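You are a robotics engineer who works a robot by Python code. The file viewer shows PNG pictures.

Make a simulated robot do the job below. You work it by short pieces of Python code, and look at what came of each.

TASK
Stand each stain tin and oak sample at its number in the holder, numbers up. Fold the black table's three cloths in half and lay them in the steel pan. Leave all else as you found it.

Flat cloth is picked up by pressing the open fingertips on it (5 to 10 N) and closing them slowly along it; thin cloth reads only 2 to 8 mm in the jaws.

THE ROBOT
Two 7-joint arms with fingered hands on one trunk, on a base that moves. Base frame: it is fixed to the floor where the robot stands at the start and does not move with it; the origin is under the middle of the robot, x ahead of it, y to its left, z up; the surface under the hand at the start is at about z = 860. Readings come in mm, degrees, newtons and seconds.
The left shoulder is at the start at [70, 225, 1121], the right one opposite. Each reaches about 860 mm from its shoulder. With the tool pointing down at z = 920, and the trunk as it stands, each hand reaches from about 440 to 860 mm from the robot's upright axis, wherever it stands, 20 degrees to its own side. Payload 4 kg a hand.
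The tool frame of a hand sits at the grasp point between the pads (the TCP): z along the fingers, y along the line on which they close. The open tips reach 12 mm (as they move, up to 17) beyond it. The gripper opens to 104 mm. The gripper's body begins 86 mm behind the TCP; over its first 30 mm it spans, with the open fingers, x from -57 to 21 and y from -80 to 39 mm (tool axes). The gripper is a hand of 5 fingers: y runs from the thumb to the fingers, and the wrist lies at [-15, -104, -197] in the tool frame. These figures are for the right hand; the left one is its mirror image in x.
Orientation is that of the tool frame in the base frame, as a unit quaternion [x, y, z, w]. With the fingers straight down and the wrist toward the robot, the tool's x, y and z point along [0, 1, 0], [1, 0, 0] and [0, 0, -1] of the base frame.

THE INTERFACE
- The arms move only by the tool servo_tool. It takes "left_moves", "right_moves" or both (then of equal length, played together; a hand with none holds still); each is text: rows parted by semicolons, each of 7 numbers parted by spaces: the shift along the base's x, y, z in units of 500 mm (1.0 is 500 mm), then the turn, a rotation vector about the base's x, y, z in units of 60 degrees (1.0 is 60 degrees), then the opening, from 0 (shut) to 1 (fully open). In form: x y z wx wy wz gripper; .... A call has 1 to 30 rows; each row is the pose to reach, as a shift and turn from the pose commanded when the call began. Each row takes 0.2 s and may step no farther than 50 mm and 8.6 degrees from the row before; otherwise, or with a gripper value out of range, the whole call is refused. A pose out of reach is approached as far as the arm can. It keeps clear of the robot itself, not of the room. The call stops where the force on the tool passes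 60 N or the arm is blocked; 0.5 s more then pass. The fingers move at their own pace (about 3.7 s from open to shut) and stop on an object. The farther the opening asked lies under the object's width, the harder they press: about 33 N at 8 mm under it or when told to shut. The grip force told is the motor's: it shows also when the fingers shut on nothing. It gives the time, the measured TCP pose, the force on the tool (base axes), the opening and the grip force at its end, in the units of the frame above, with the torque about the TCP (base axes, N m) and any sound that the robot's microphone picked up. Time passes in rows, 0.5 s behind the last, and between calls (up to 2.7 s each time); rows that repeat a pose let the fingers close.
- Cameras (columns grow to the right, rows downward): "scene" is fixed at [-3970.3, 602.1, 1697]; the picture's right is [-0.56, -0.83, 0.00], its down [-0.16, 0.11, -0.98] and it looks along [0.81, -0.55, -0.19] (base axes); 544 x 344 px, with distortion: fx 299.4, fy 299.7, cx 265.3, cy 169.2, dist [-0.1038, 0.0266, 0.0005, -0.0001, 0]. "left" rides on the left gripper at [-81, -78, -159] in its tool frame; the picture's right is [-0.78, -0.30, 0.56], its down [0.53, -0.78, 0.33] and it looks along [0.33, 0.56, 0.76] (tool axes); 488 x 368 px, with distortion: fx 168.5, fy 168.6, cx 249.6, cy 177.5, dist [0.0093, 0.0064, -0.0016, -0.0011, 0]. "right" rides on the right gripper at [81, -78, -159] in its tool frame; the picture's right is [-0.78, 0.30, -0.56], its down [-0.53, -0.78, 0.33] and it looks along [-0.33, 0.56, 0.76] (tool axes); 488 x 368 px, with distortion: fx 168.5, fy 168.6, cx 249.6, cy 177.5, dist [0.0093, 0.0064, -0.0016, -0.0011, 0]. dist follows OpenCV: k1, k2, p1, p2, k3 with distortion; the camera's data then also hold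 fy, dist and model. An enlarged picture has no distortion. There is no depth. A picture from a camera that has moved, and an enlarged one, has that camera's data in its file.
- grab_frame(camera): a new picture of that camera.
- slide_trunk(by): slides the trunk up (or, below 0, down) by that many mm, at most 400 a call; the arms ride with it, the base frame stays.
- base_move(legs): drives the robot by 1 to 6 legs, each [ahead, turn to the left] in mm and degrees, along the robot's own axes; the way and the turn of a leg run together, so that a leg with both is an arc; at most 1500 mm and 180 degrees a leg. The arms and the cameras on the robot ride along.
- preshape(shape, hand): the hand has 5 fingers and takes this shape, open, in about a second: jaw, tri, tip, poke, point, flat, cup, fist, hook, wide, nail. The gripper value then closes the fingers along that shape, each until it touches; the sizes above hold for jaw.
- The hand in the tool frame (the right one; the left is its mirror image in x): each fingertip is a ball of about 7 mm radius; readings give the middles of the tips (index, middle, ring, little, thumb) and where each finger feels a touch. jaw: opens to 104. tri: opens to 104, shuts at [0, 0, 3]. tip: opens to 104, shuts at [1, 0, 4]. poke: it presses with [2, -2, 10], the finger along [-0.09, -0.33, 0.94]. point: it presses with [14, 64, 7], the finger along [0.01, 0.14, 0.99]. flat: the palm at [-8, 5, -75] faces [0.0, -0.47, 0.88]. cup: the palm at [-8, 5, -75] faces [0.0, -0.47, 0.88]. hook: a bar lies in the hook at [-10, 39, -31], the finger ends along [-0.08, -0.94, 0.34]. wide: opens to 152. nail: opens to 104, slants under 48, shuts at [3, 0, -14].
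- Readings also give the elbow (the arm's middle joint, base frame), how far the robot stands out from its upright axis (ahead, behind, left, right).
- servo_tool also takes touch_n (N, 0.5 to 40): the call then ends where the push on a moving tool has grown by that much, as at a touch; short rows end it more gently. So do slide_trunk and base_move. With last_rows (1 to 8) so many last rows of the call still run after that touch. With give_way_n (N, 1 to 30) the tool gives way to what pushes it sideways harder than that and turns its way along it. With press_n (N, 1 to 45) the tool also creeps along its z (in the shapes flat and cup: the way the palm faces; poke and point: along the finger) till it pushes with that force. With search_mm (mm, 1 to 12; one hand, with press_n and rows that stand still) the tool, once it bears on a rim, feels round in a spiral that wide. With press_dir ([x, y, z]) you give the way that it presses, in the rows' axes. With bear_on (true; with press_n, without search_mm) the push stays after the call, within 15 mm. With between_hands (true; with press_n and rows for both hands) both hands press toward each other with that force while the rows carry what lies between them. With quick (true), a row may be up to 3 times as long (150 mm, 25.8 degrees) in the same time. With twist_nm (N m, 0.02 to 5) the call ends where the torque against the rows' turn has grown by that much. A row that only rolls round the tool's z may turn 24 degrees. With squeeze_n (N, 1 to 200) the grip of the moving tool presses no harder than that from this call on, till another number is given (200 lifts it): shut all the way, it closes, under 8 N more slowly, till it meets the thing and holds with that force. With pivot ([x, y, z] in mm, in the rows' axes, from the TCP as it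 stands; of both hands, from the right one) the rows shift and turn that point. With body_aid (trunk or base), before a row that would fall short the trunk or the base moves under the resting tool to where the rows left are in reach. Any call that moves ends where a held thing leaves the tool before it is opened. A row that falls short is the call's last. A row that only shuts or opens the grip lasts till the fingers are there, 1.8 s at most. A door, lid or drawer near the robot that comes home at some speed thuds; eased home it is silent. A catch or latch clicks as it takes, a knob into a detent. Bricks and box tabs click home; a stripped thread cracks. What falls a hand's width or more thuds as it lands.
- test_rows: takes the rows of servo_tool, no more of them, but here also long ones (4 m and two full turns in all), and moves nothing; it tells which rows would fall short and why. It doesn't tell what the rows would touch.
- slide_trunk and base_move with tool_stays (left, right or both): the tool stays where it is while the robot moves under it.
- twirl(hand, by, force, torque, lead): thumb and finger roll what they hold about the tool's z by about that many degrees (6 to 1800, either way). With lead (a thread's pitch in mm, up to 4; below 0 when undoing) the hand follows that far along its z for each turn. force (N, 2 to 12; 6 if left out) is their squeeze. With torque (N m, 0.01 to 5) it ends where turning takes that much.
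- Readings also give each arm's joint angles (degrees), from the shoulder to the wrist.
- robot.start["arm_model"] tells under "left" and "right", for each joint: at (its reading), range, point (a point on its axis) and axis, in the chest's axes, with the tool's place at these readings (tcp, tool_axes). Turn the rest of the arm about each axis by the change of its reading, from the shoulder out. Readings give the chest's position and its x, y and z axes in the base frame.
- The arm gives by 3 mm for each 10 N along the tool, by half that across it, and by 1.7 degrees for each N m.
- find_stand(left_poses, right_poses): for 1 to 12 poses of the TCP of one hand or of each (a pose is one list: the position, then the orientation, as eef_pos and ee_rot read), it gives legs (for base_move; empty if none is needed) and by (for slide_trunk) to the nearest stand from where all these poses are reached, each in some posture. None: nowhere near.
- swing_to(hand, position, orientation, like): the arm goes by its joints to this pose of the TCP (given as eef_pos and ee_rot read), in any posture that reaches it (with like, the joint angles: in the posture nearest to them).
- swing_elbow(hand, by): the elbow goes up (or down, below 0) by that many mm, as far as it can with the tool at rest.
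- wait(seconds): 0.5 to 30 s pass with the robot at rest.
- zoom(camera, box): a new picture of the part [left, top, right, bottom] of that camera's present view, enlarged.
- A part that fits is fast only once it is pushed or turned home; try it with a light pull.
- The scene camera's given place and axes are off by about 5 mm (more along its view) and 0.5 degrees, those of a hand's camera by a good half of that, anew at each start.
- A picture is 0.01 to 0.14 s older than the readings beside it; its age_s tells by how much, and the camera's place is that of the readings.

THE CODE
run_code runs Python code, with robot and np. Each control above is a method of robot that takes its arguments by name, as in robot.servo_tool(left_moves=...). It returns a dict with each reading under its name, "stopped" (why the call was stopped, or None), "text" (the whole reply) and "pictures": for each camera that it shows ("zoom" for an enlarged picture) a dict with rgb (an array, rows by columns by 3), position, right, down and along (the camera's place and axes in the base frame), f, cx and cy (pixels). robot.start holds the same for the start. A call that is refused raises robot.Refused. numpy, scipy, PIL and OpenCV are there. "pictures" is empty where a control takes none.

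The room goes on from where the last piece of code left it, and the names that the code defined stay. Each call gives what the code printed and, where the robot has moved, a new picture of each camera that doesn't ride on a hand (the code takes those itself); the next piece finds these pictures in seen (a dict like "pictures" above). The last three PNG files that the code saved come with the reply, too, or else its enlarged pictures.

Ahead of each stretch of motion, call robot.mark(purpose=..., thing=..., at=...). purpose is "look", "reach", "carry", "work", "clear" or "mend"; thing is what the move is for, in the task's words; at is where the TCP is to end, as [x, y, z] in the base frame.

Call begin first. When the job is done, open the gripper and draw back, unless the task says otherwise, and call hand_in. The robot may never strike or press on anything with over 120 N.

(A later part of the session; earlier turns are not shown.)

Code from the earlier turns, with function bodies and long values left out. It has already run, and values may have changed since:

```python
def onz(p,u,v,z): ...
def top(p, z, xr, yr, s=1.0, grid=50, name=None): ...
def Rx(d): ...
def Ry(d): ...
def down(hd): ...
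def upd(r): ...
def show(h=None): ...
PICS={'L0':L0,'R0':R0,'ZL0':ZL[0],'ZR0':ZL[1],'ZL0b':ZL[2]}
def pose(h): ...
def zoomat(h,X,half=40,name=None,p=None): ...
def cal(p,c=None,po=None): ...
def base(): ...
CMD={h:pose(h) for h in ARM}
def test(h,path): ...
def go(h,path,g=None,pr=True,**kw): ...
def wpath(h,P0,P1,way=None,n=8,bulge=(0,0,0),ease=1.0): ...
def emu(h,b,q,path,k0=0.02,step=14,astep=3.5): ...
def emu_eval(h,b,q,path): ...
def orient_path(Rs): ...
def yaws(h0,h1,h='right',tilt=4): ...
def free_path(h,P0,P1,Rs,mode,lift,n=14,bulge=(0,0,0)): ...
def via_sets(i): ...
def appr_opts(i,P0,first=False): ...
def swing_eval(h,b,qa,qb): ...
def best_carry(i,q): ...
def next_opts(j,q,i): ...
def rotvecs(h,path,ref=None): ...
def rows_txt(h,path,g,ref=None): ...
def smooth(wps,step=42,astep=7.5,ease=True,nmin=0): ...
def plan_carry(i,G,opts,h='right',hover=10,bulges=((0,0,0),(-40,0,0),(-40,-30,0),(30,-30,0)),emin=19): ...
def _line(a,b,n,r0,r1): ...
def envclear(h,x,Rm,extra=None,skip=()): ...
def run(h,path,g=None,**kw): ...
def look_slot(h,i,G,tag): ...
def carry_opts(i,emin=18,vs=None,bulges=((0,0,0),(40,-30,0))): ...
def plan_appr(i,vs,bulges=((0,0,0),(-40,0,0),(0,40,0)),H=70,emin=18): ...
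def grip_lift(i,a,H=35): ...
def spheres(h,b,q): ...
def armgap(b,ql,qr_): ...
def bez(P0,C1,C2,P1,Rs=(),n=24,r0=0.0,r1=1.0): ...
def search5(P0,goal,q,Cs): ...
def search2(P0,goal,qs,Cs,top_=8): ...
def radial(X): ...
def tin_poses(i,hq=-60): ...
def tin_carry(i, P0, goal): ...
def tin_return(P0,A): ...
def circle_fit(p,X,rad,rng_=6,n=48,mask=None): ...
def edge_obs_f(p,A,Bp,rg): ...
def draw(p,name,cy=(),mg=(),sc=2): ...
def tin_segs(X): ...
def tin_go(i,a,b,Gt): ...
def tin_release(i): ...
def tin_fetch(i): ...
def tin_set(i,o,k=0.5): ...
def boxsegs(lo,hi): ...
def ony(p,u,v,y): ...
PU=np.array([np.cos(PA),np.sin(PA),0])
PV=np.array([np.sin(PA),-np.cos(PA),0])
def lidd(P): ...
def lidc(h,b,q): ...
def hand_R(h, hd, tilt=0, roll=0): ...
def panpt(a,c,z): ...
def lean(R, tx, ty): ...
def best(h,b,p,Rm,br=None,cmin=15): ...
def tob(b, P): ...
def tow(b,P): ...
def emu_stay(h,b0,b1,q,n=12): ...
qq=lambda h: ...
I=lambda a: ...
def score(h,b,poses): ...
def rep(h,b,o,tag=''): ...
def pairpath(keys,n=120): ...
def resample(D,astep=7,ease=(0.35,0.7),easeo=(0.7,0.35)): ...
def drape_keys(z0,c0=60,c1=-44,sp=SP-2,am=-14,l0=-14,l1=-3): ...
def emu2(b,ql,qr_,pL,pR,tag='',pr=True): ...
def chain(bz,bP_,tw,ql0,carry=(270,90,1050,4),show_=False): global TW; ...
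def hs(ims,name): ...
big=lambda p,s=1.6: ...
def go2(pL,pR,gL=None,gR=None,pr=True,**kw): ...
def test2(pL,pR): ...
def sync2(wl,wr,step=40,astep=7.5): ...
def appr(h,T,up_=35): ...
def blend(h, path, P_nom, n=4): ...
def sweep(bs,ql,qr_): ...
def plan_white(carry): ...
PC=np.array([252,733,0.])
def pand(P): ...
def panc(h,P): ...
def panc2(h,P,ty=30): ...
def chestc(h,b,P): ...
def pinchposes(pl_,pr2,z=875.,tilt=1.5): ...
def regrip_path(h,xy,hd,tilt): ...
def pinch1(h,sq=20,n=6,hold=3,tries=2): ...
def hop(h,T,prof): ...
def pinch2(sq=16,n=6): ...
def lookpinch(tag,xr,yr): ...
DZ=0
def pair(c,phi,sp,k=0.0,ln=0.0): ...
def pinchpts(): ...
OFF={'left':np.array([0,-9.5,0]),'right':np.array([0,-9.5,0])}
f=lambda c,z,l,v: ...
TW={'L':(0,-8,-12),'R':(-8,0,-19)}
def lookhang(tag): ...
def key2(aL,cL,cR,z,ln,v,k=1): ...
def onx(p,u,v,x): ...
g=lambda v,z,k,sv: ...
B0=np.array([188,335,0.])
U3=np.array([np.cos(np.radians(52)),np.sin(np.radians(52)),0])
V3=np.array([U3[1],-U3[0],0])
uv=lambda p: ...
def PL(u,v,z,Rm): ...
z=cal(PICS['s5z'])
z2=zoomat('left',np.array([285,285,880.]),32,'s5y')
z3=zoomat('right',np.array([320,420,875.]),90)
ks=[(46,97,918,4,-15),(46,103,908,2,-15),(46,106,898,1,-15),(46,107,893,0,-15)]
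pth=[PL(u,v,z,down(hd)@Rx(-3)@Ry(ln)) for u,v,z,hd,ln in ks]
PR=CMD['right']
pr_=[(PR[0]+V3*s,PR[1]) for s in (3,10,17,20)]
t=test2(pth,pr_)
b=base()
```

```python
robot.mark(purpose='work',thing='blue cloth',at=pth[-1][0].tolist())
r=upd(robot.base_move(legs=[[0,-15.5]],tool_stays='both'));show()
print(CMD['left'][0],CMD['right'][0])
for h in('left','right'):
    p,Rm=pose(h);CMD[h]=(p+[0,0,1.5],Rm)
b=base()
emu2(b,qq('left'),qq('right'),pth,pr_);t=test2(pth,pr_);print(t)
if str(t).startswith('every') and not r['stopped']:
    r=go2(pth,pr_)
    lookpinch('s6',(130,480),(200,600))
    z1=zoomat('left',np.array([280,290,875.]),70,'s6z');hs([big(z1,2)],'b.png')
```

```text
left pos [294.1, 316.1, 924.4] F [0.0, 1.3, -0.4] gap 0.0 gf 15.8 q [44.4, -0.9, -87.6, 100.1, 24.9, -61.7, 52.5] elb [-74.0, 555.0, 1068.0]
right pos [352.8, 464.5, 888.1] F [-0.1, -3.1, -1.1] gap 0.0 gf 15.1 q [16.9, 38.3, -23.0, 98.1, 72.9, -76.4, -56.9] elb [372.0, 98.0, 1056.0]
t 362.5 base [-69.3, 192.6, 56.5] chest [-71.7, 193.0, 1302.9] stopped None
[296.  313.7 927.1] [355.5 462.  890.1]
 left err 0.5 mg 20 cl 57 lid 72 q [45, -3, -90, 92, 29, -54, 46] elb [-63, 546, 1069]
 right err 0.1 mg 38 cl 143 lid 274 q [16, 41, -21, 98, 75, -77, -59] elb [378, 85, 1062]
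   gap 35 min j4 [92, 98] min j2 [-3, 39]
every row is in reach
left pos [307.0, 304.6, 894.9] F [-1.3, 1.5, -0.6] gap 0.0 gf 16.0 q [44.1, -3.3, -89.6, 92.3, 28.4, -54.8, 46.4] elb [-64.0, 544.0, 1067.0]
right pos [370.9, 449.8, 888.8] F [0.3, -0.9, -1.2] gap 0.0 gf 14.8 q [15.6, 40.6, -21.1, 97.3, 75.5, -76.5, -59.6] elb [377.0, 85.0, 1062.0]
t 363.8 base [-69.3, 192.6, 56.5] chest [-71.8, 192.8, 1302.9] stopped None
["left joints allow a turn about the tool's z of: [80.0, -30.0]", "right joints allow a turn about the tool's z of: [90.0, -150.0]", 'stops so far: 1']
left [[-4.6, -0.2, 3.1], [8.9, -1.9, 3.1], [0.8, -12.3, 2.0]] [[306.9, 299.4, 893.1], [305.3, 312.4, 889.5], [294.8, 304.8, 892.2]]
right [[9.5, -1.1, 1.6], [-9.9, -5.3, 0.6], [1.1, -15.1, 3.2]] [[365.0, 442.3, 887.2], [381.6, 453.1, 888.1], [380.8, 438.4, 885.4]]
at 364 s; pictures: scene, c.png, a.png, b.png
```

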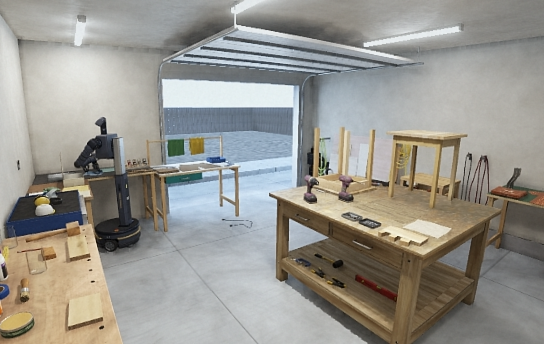

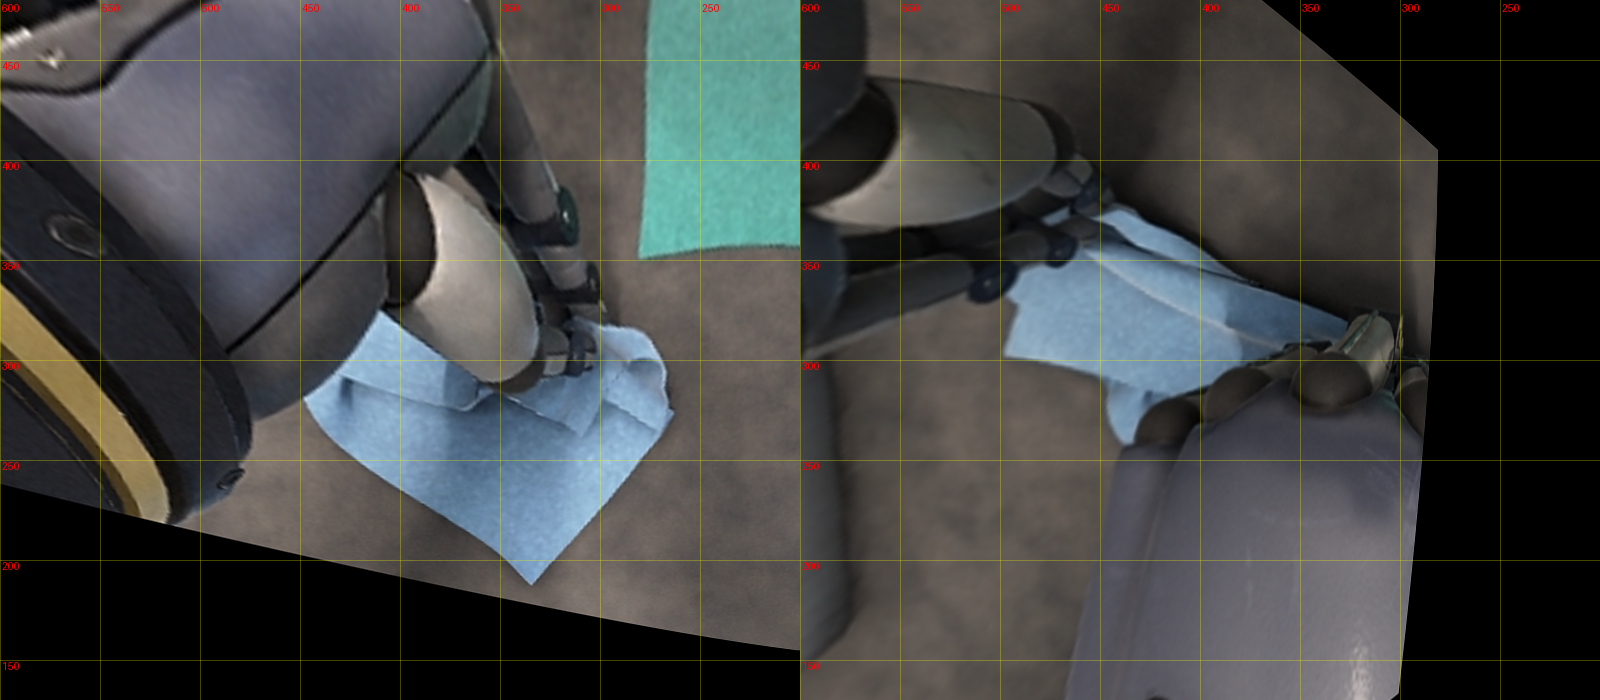

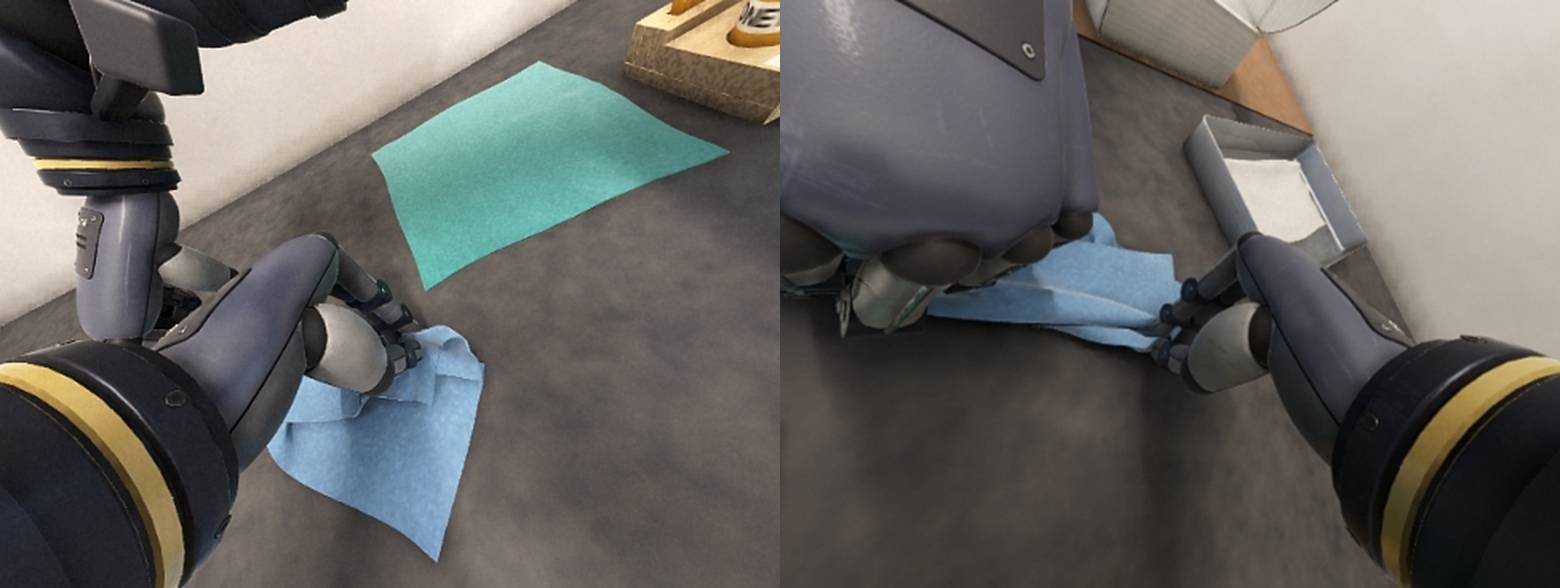

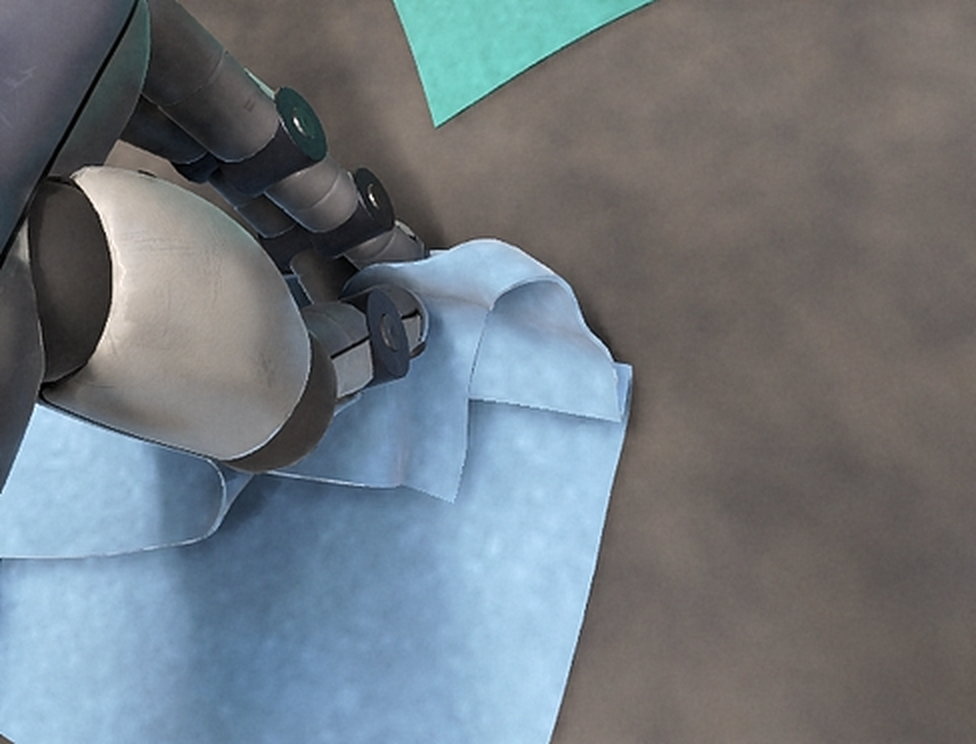

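```python
ks=[(46,106,901,1,-15),(46,101,912,5,-13),(46,90,920,10,-11),(45,75,921,15,-9),(44,60,915,21,-7),(44,47,905,26,-5),(43,38,894,30,-4),(43,33,885,33,-3),(43,32,881,34,-3)]
pth=[PL(u,v,z,down(hd)@Rx(-3)@Ry(ln)) for u,v,z,hd,ln in ks]
o=emu('left',b,qq('left'),pth);rep('left',b,o,'');t=test('left',pth);print(t)
if t.startswith('every'):
    robot.mark(purpose='work',thing='blue cloth',at=pth[-1][0].tolist())
    r=go('left',pth,0)
    lookpinch('s7',(130,480),(200,600))
    z1=zoomat('left',np.array([255,305,868.]),70,'s7z');hs([big(z1,2)],'b.png')
```

```text
left err 0.9 mg 20 cl 41 lid 35 q [35, -2, -93, 103, -3, -88, 76] elb [-92, 514, 1032]
every row is in reach
left pos [245.5, 351.5, 882.7] F [0.2, 1.9, 1.9] gap 0.0 gf 16.1 q [34.3, -1.7, -92.3, 102.9, -3.1, -87.8, 75.4] elb [-95.0, 513.0, 1031.0]
t 366.1 base [-69.3, 192.6, 56.5] chest [-71.8, 192.9, 1303.6] stopped None
["left joints allow a turn about the tool's z of: [80.0, -20.0]", 'stops so far: 1']
left [[-4.6, -0.2, 3.1], [8.9, -1.9, 3.1], [0.8, -12.3, 2.0]] [[248.1, 347.5, 879.9], [239.2, 357.8, 879.0], [235.0, 345.3, 880.0]]
right [[9.5, -1.1, 1.6], [-9.9, -5.3, 0.6], [1.1, -15.1, 3.2]] [[364.8, 442.2, 887.0], [381.4, 453.0, 887.9], [380.6, 438.3, 885.2]]
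at 366 s; pictures: scene, c.png, a.png, b.png
```

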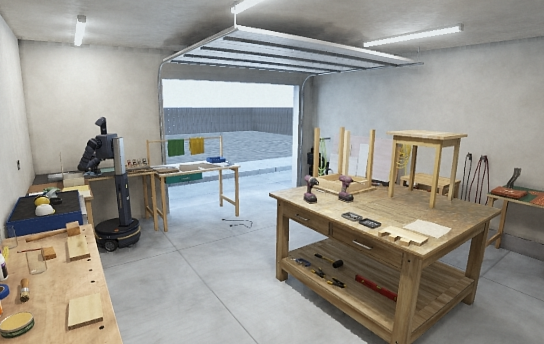

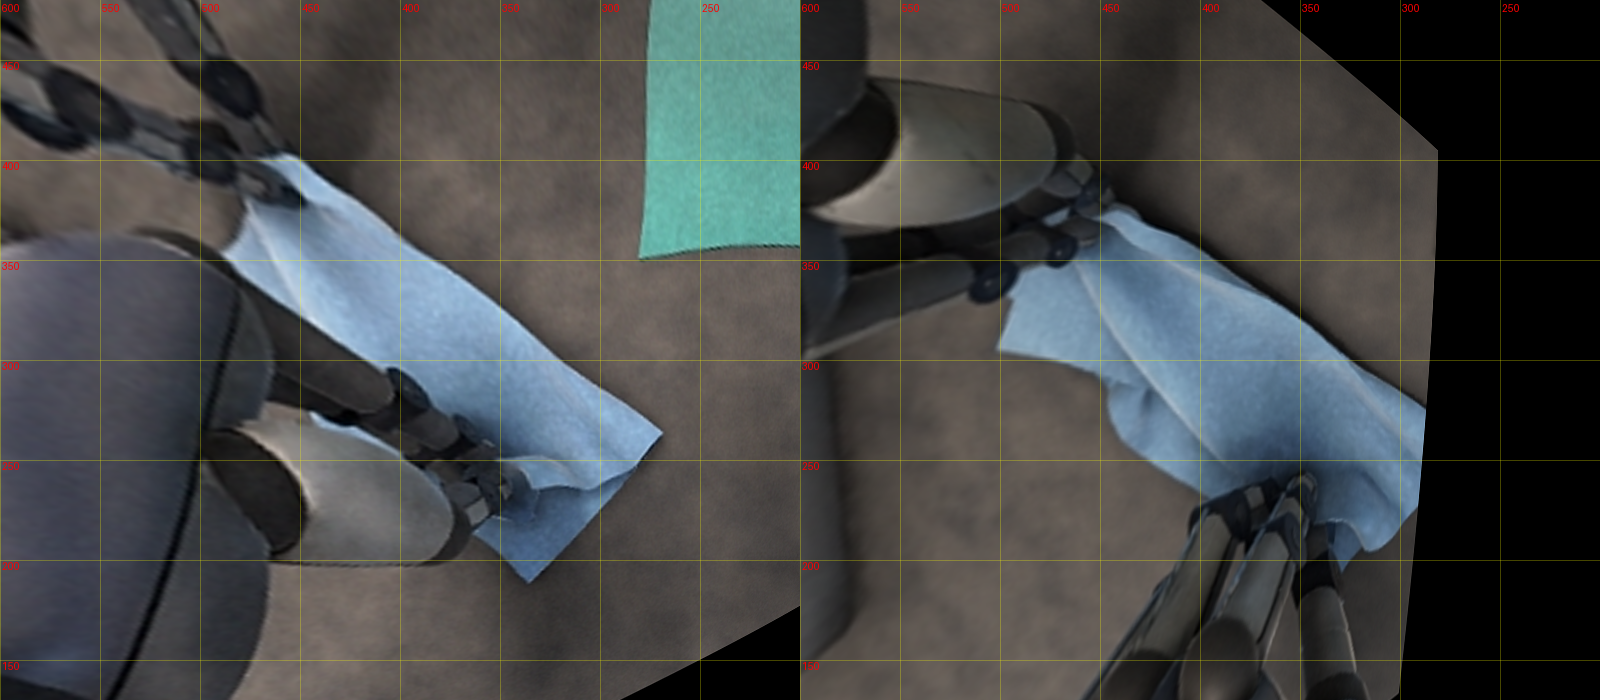

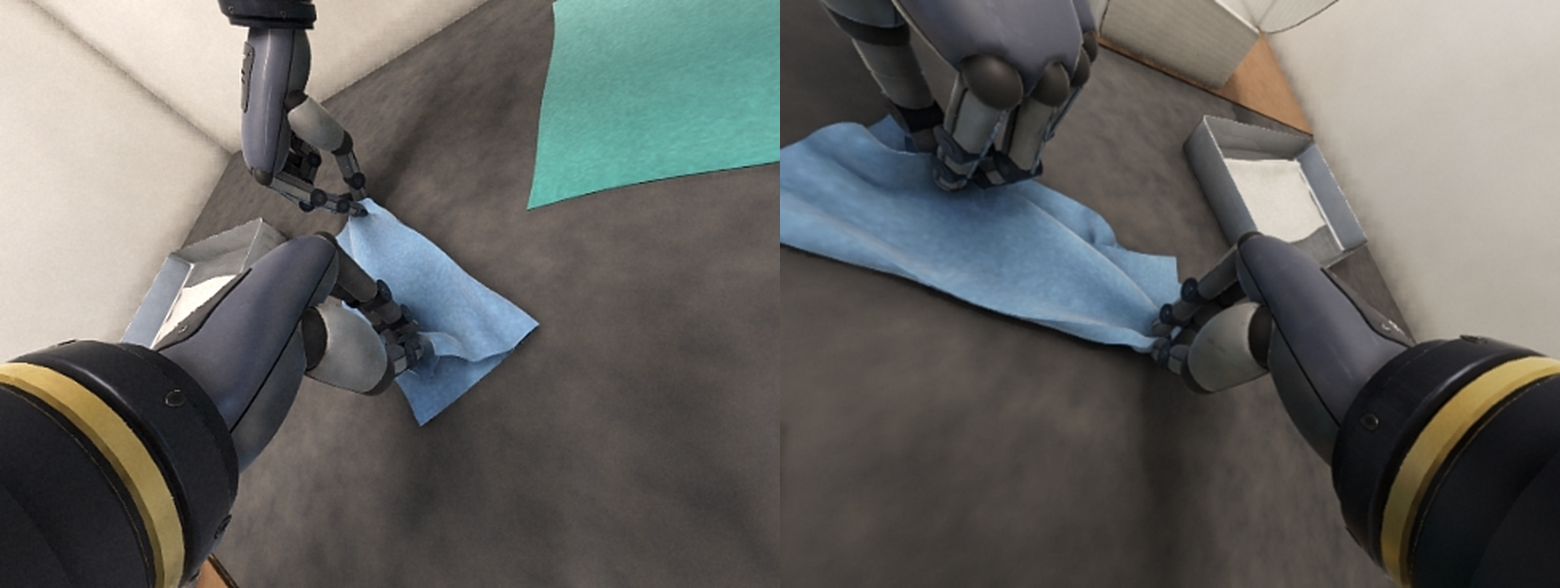

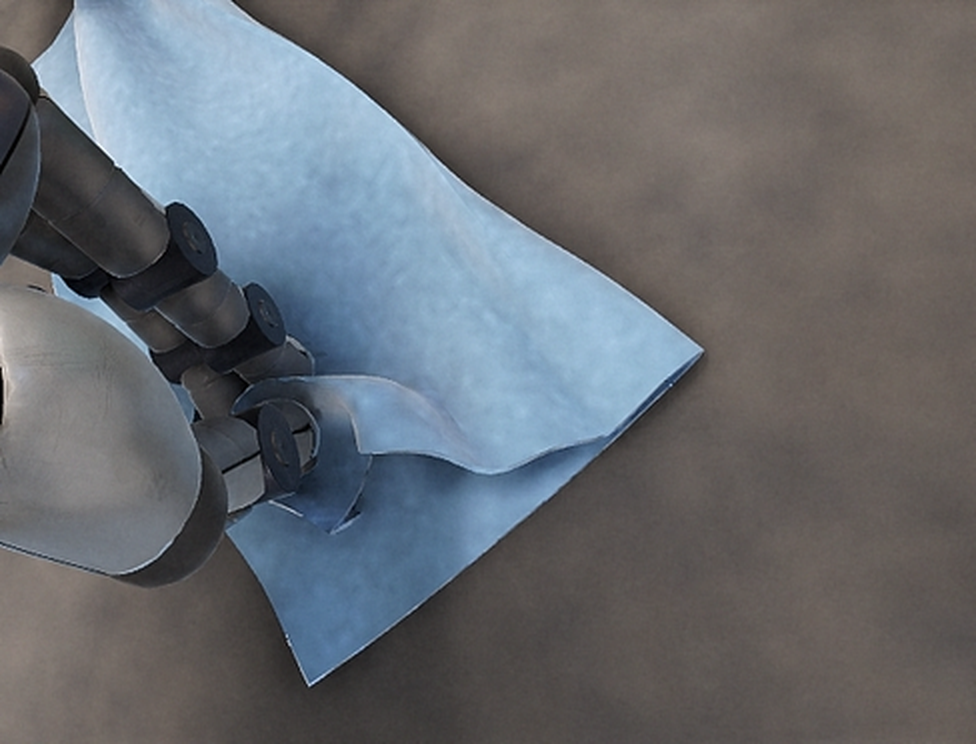

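```python
P=CMD['left']
rel=[(P[0]+[0,0,dz],P[1]) for dz in(-3,-5,-5,-5,-4,-2,4,14)]
Rp=down(-38)@Rx(-2)
Tp=(B0+U3*33+V3*88+[0,0,902],Rp)
CMDs=CMD['left'];CMD['left']=rel[-1]
mv=hop('left',Tp,[(0.04,906),(0.13,910),(0.24,911),(0.35,911),(0.46,911),(0.57,911),(0.68,910),(0.79,908),(0.89,906),(0.97,903),(1,902)]);CMD['left']=CMDs
pth=rel+mv;g=[0]+[0.53]*(len(pth)-1)
o=emu('left',b,qq('left'),pth);rep('left',b,o,'');t=test('left',pth);print(t,round(armgap(b,o[-1,:7],qq('right'))))
if t.startswith('every'):
    robot.mark(purpose='reach',thing='blue cloth',at=Tp[0].tolist())
    r=go('left',pth,g)
    lookpinch('s8',(130,480),(200,600))
    z1=zoomat('left',np.array([265,305,868.]),70,'s8z');hs([big(z1,2)],'b.png')
```

```text
left err 0.7 mg 20 cl 33 lid 33 q [59, -3, -100, 93, 54, -46, 8] elb [-34, 588, 1133]
every row is in reach 57
left pos [278.1, 306.3, 900.5] F [-0.4, 0.8, 0.0] gap 54.3 gf 0.0 q [54.2, -2.8, -94.9, 93.0, 51.8, -50.3, 3.7] elb [-46.0, 577.0, 1109.0]
t 370.2 base [-69.3, 192.6, 56.5] chest [-71.4, 192.7, 1302.9] stopped None
["left joints allow a turn about the tool's z of: [60.0, -60.0]", 'stops so far: 1']
left [[-9.3, 35.2, 3.2], [7.9, 35.7, 3.8], [0.8, -35.3, 3.3]] [[300.2, 277.2, 898.6], [311.2, 290.4, 898.0], [250.9, 328.6, 895.9]]
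right [[9.1, -1.4, 3.0], [-10.0, -8.7, -0.6], [1.2, -12.0, 2.6]] [[365.9, 442.3, 885.5], [384.5, 450.7, 889.0], [379.0, 440.4, 885.7]]
at 370 s; pictures: scene, c.png, a.png, b.png
```

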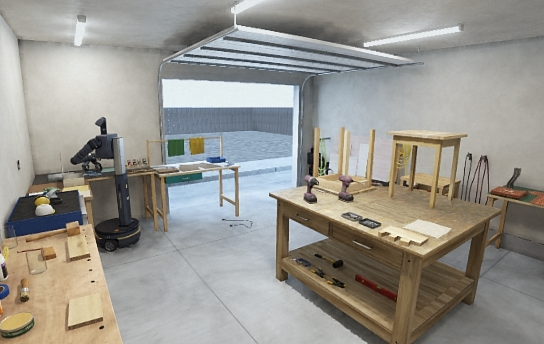

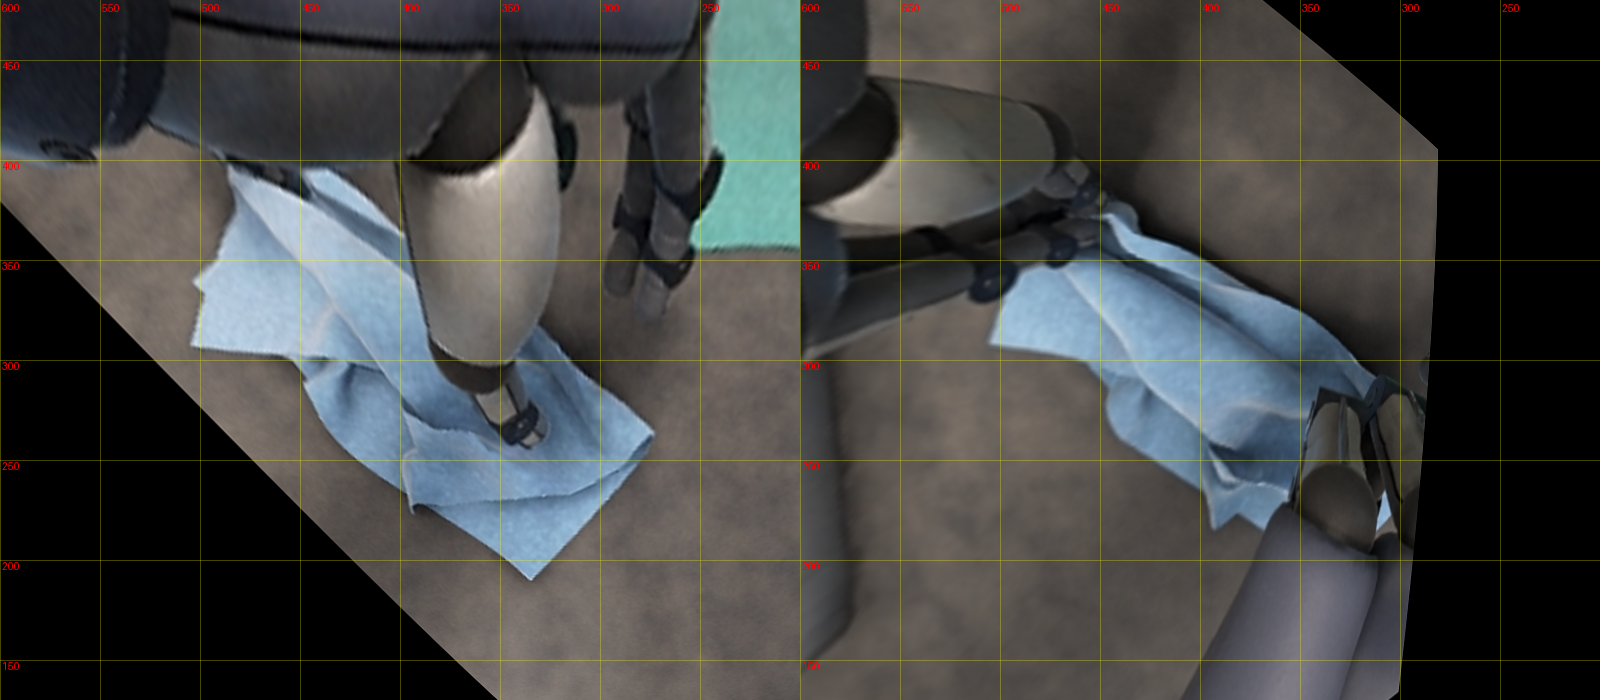

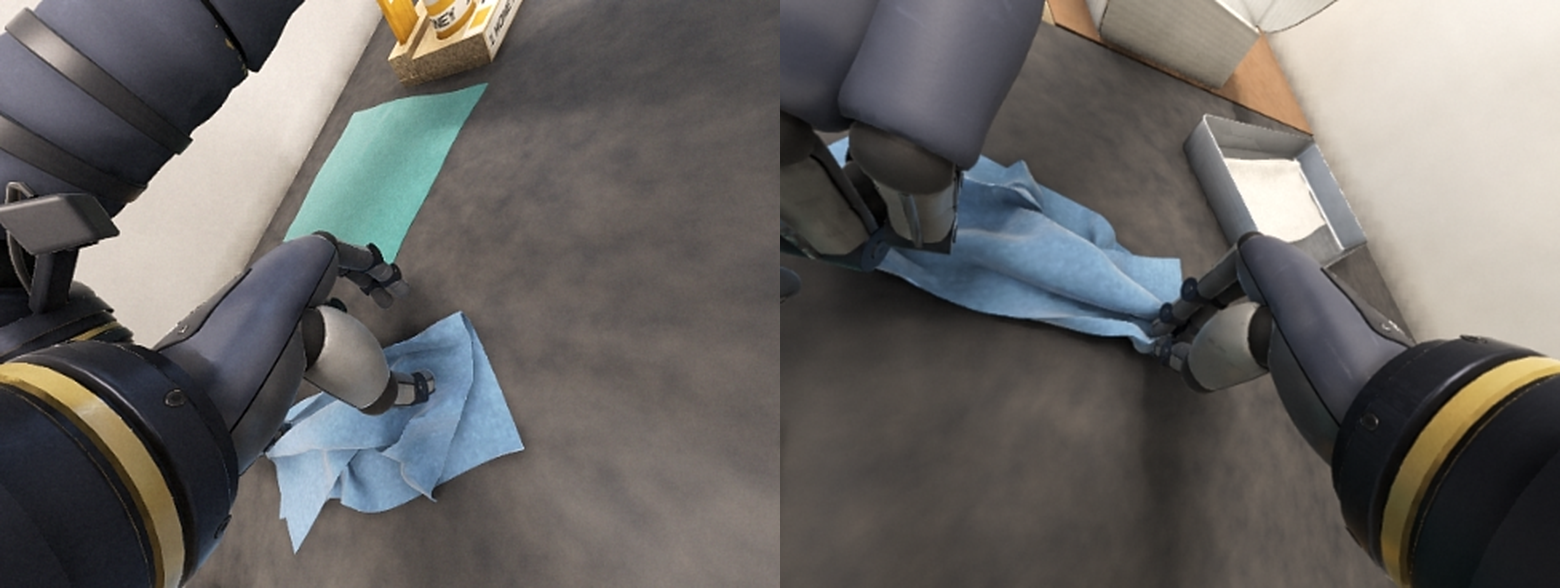

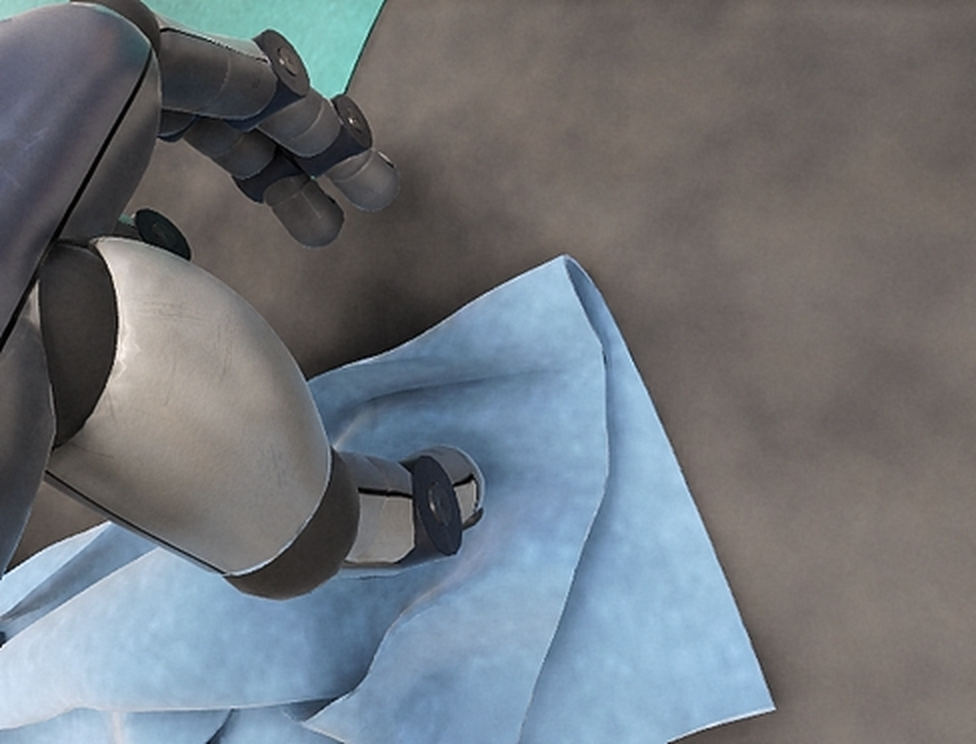

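```python
zr=zoomat('right',pose('right')[0],35);z1=zoomat('left',np.array([272,300,868.]),40,'s8y');hs([big(z1,1.6),big(zr,1.6)],'a.png')
top(cal(PICS['s8z']),864,(180,330),(250,410),s=5,grid=10,name='b.png')
```

```text
at 370 s; pictures: a.png, b.png
```

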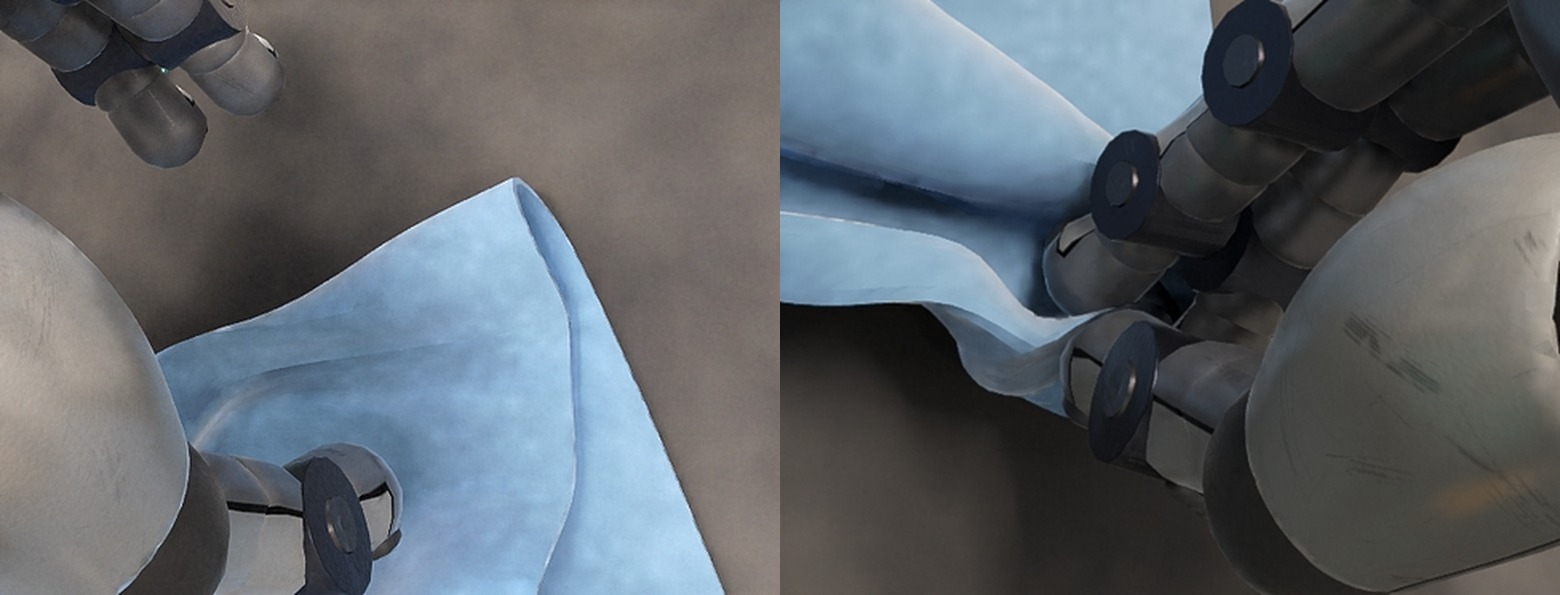

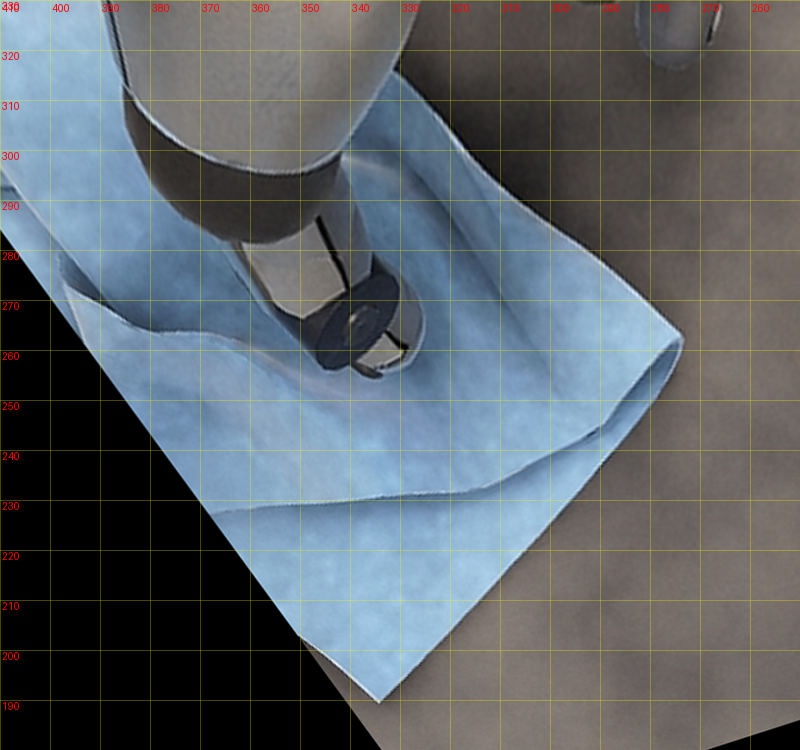

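```python
Rp=down(-38)@Rx(-0.7);c0=B0+U3*28+V3*93
dn=[(c0+[0,0,z]+(CMD['left'][0]-c0)*[w,w,0],Rp) for z,w in((894,0.3),(884,0),(877,0))]
robot.mark(purpose='reach',thing='blue cloth',at=dn[-1][0].tolist())
r=go('left',dn,0.49)
P=(dn[-1][0]-[0,0,1],Rp)
rows=[P]*4+[(P[0]+V3*s,Rp) for s in(0.5,1.5,3,4.5,6,7,8,9,9,9,9,9)]
robot.mark(purpose='work',thing='blue cloth',at=rows[-1][0].tolist())
r=go('left',rows,[0.49]*4+[0]*12,press_n=5,squeeze_n=15)
lookpinch('s9',(130,480),(200,600))
```

```text
left pos [278.7, 299.9, 875.5] F [-0.4, 0.6, 0.4] gap 50.5 gf 0.1 q [49.2, -4.3, -93.6, 89.1, 49.2, -51.9, 0.5] elb [-49.0, 557.0, 1088.0]
t 371.3 base [-69.3, 192.6, 56.5] chest [-71.6, 192.9, 1302.6] stopped None
["left joints allow a turn about the tool's z of: [50.0, -50.0]", 'stops so far: 1']
left pos [285.0, 295.3, 872.1] F [-3.0, 2.8, 4.3] gap 1.6 gf 15.0 q [48.9, -5.8, -93.8, 87.0, 49.3, -51.6, -0.1] elb [-43.0, 550.0, 1087.0]
t 377.1 base [-69.3, 192.6, 56.5] chest [-72.4, 193.0, 1302.6] stopped None
["left joints allow a turn about the tool's z of: [50.0, -40.0]", 'stops so far: 1']
left [[-8.7, -4.2, 2.5], [8.4, -3.0, 2.4], [-1.5, -17.1, 2.5]] [[276.4, 291.0, 869.6], [287.8, 303.8, 869.7], [270.6, 304.6, 869.5]]
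right [[9.1, -1.4, 3.0], [-9.5, -9.4, 0.2], [1.2, -12.0, 2.6]] [[365.4, 442.5, 885.7], [384.2, 450.0, 888.4], [378.5, 440.6, 885.9]]
at 377 s; pictures: scene, b.png, c.png, a.png
```

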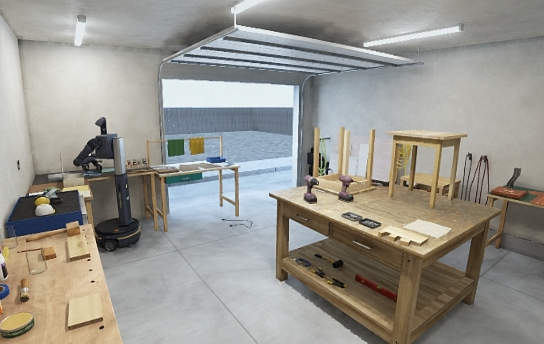

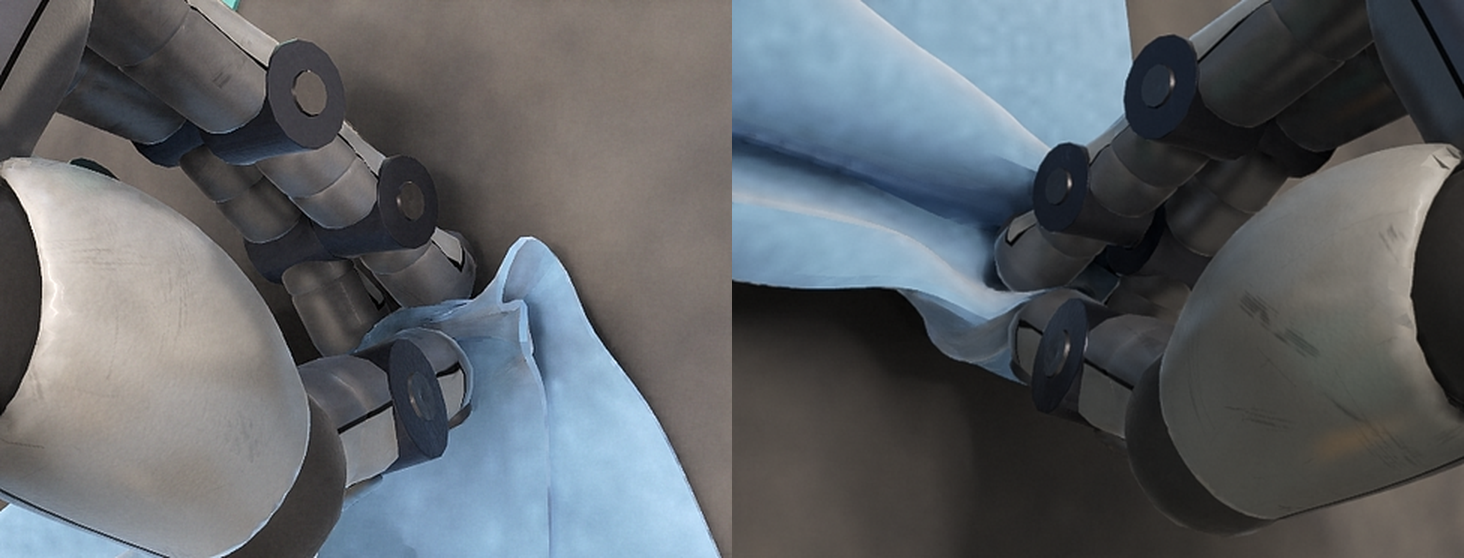

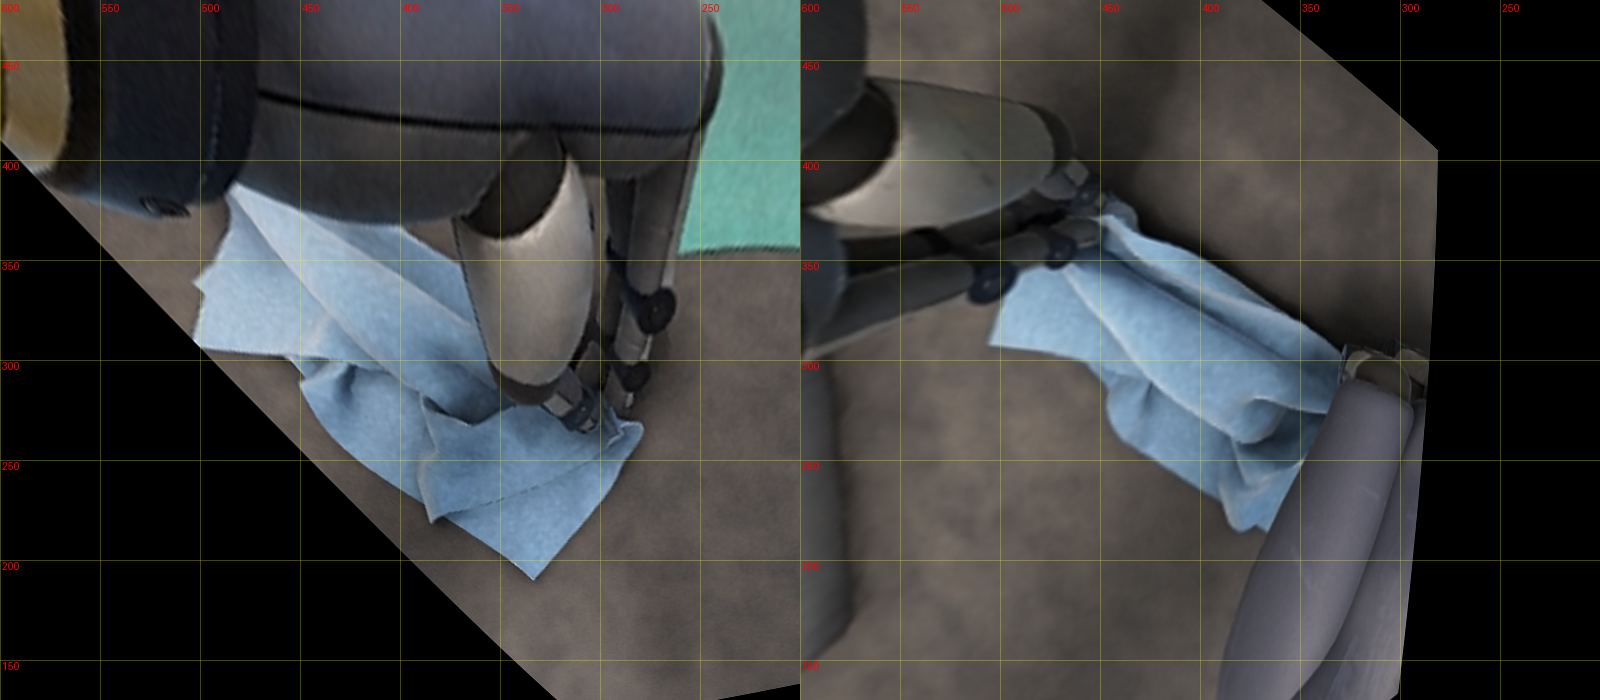

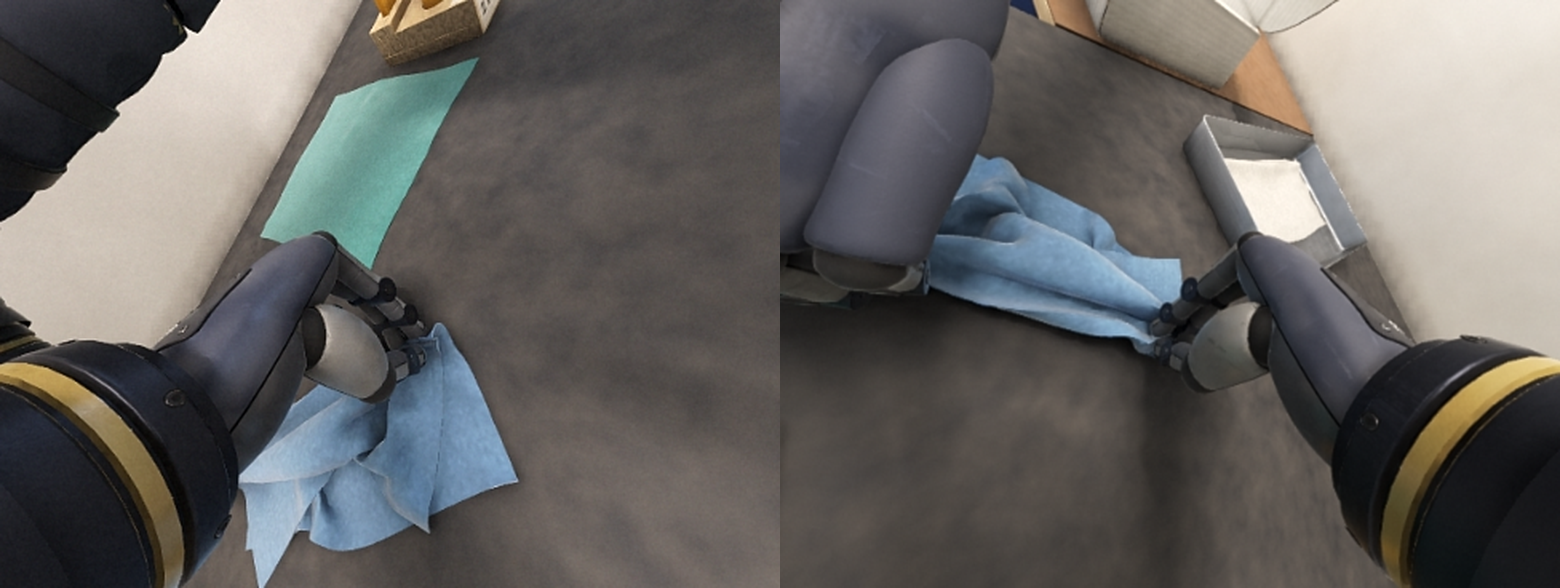

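```python
print(TW,OFF,DZ,PC,PU,PV,globals().get('AM'))
print(pinchpts())
zl=zoomat('right',panpt(0,0,866),75,'panR');top(cal(zl),866,(130,380),(560,910),s=3,grid=50,name='b.png');hs([big(zl,2)],'a.png')
```

```text
{'L': (0, -8, -12), 'R': (-8, 0, -19)} {'left': array([ 0. , -9.5,  0. ]), 'right': array([ 0. , -9.5,  0. ])} 0 [252. 733.   0.] [-0.1  1.   0. ] [1.  0.1 0. ] -4
[array([277.5, 301.1, 872. ]), array([378. , 442.9, 890. ])]
at 380 s; pictures: b.png, a.png
```

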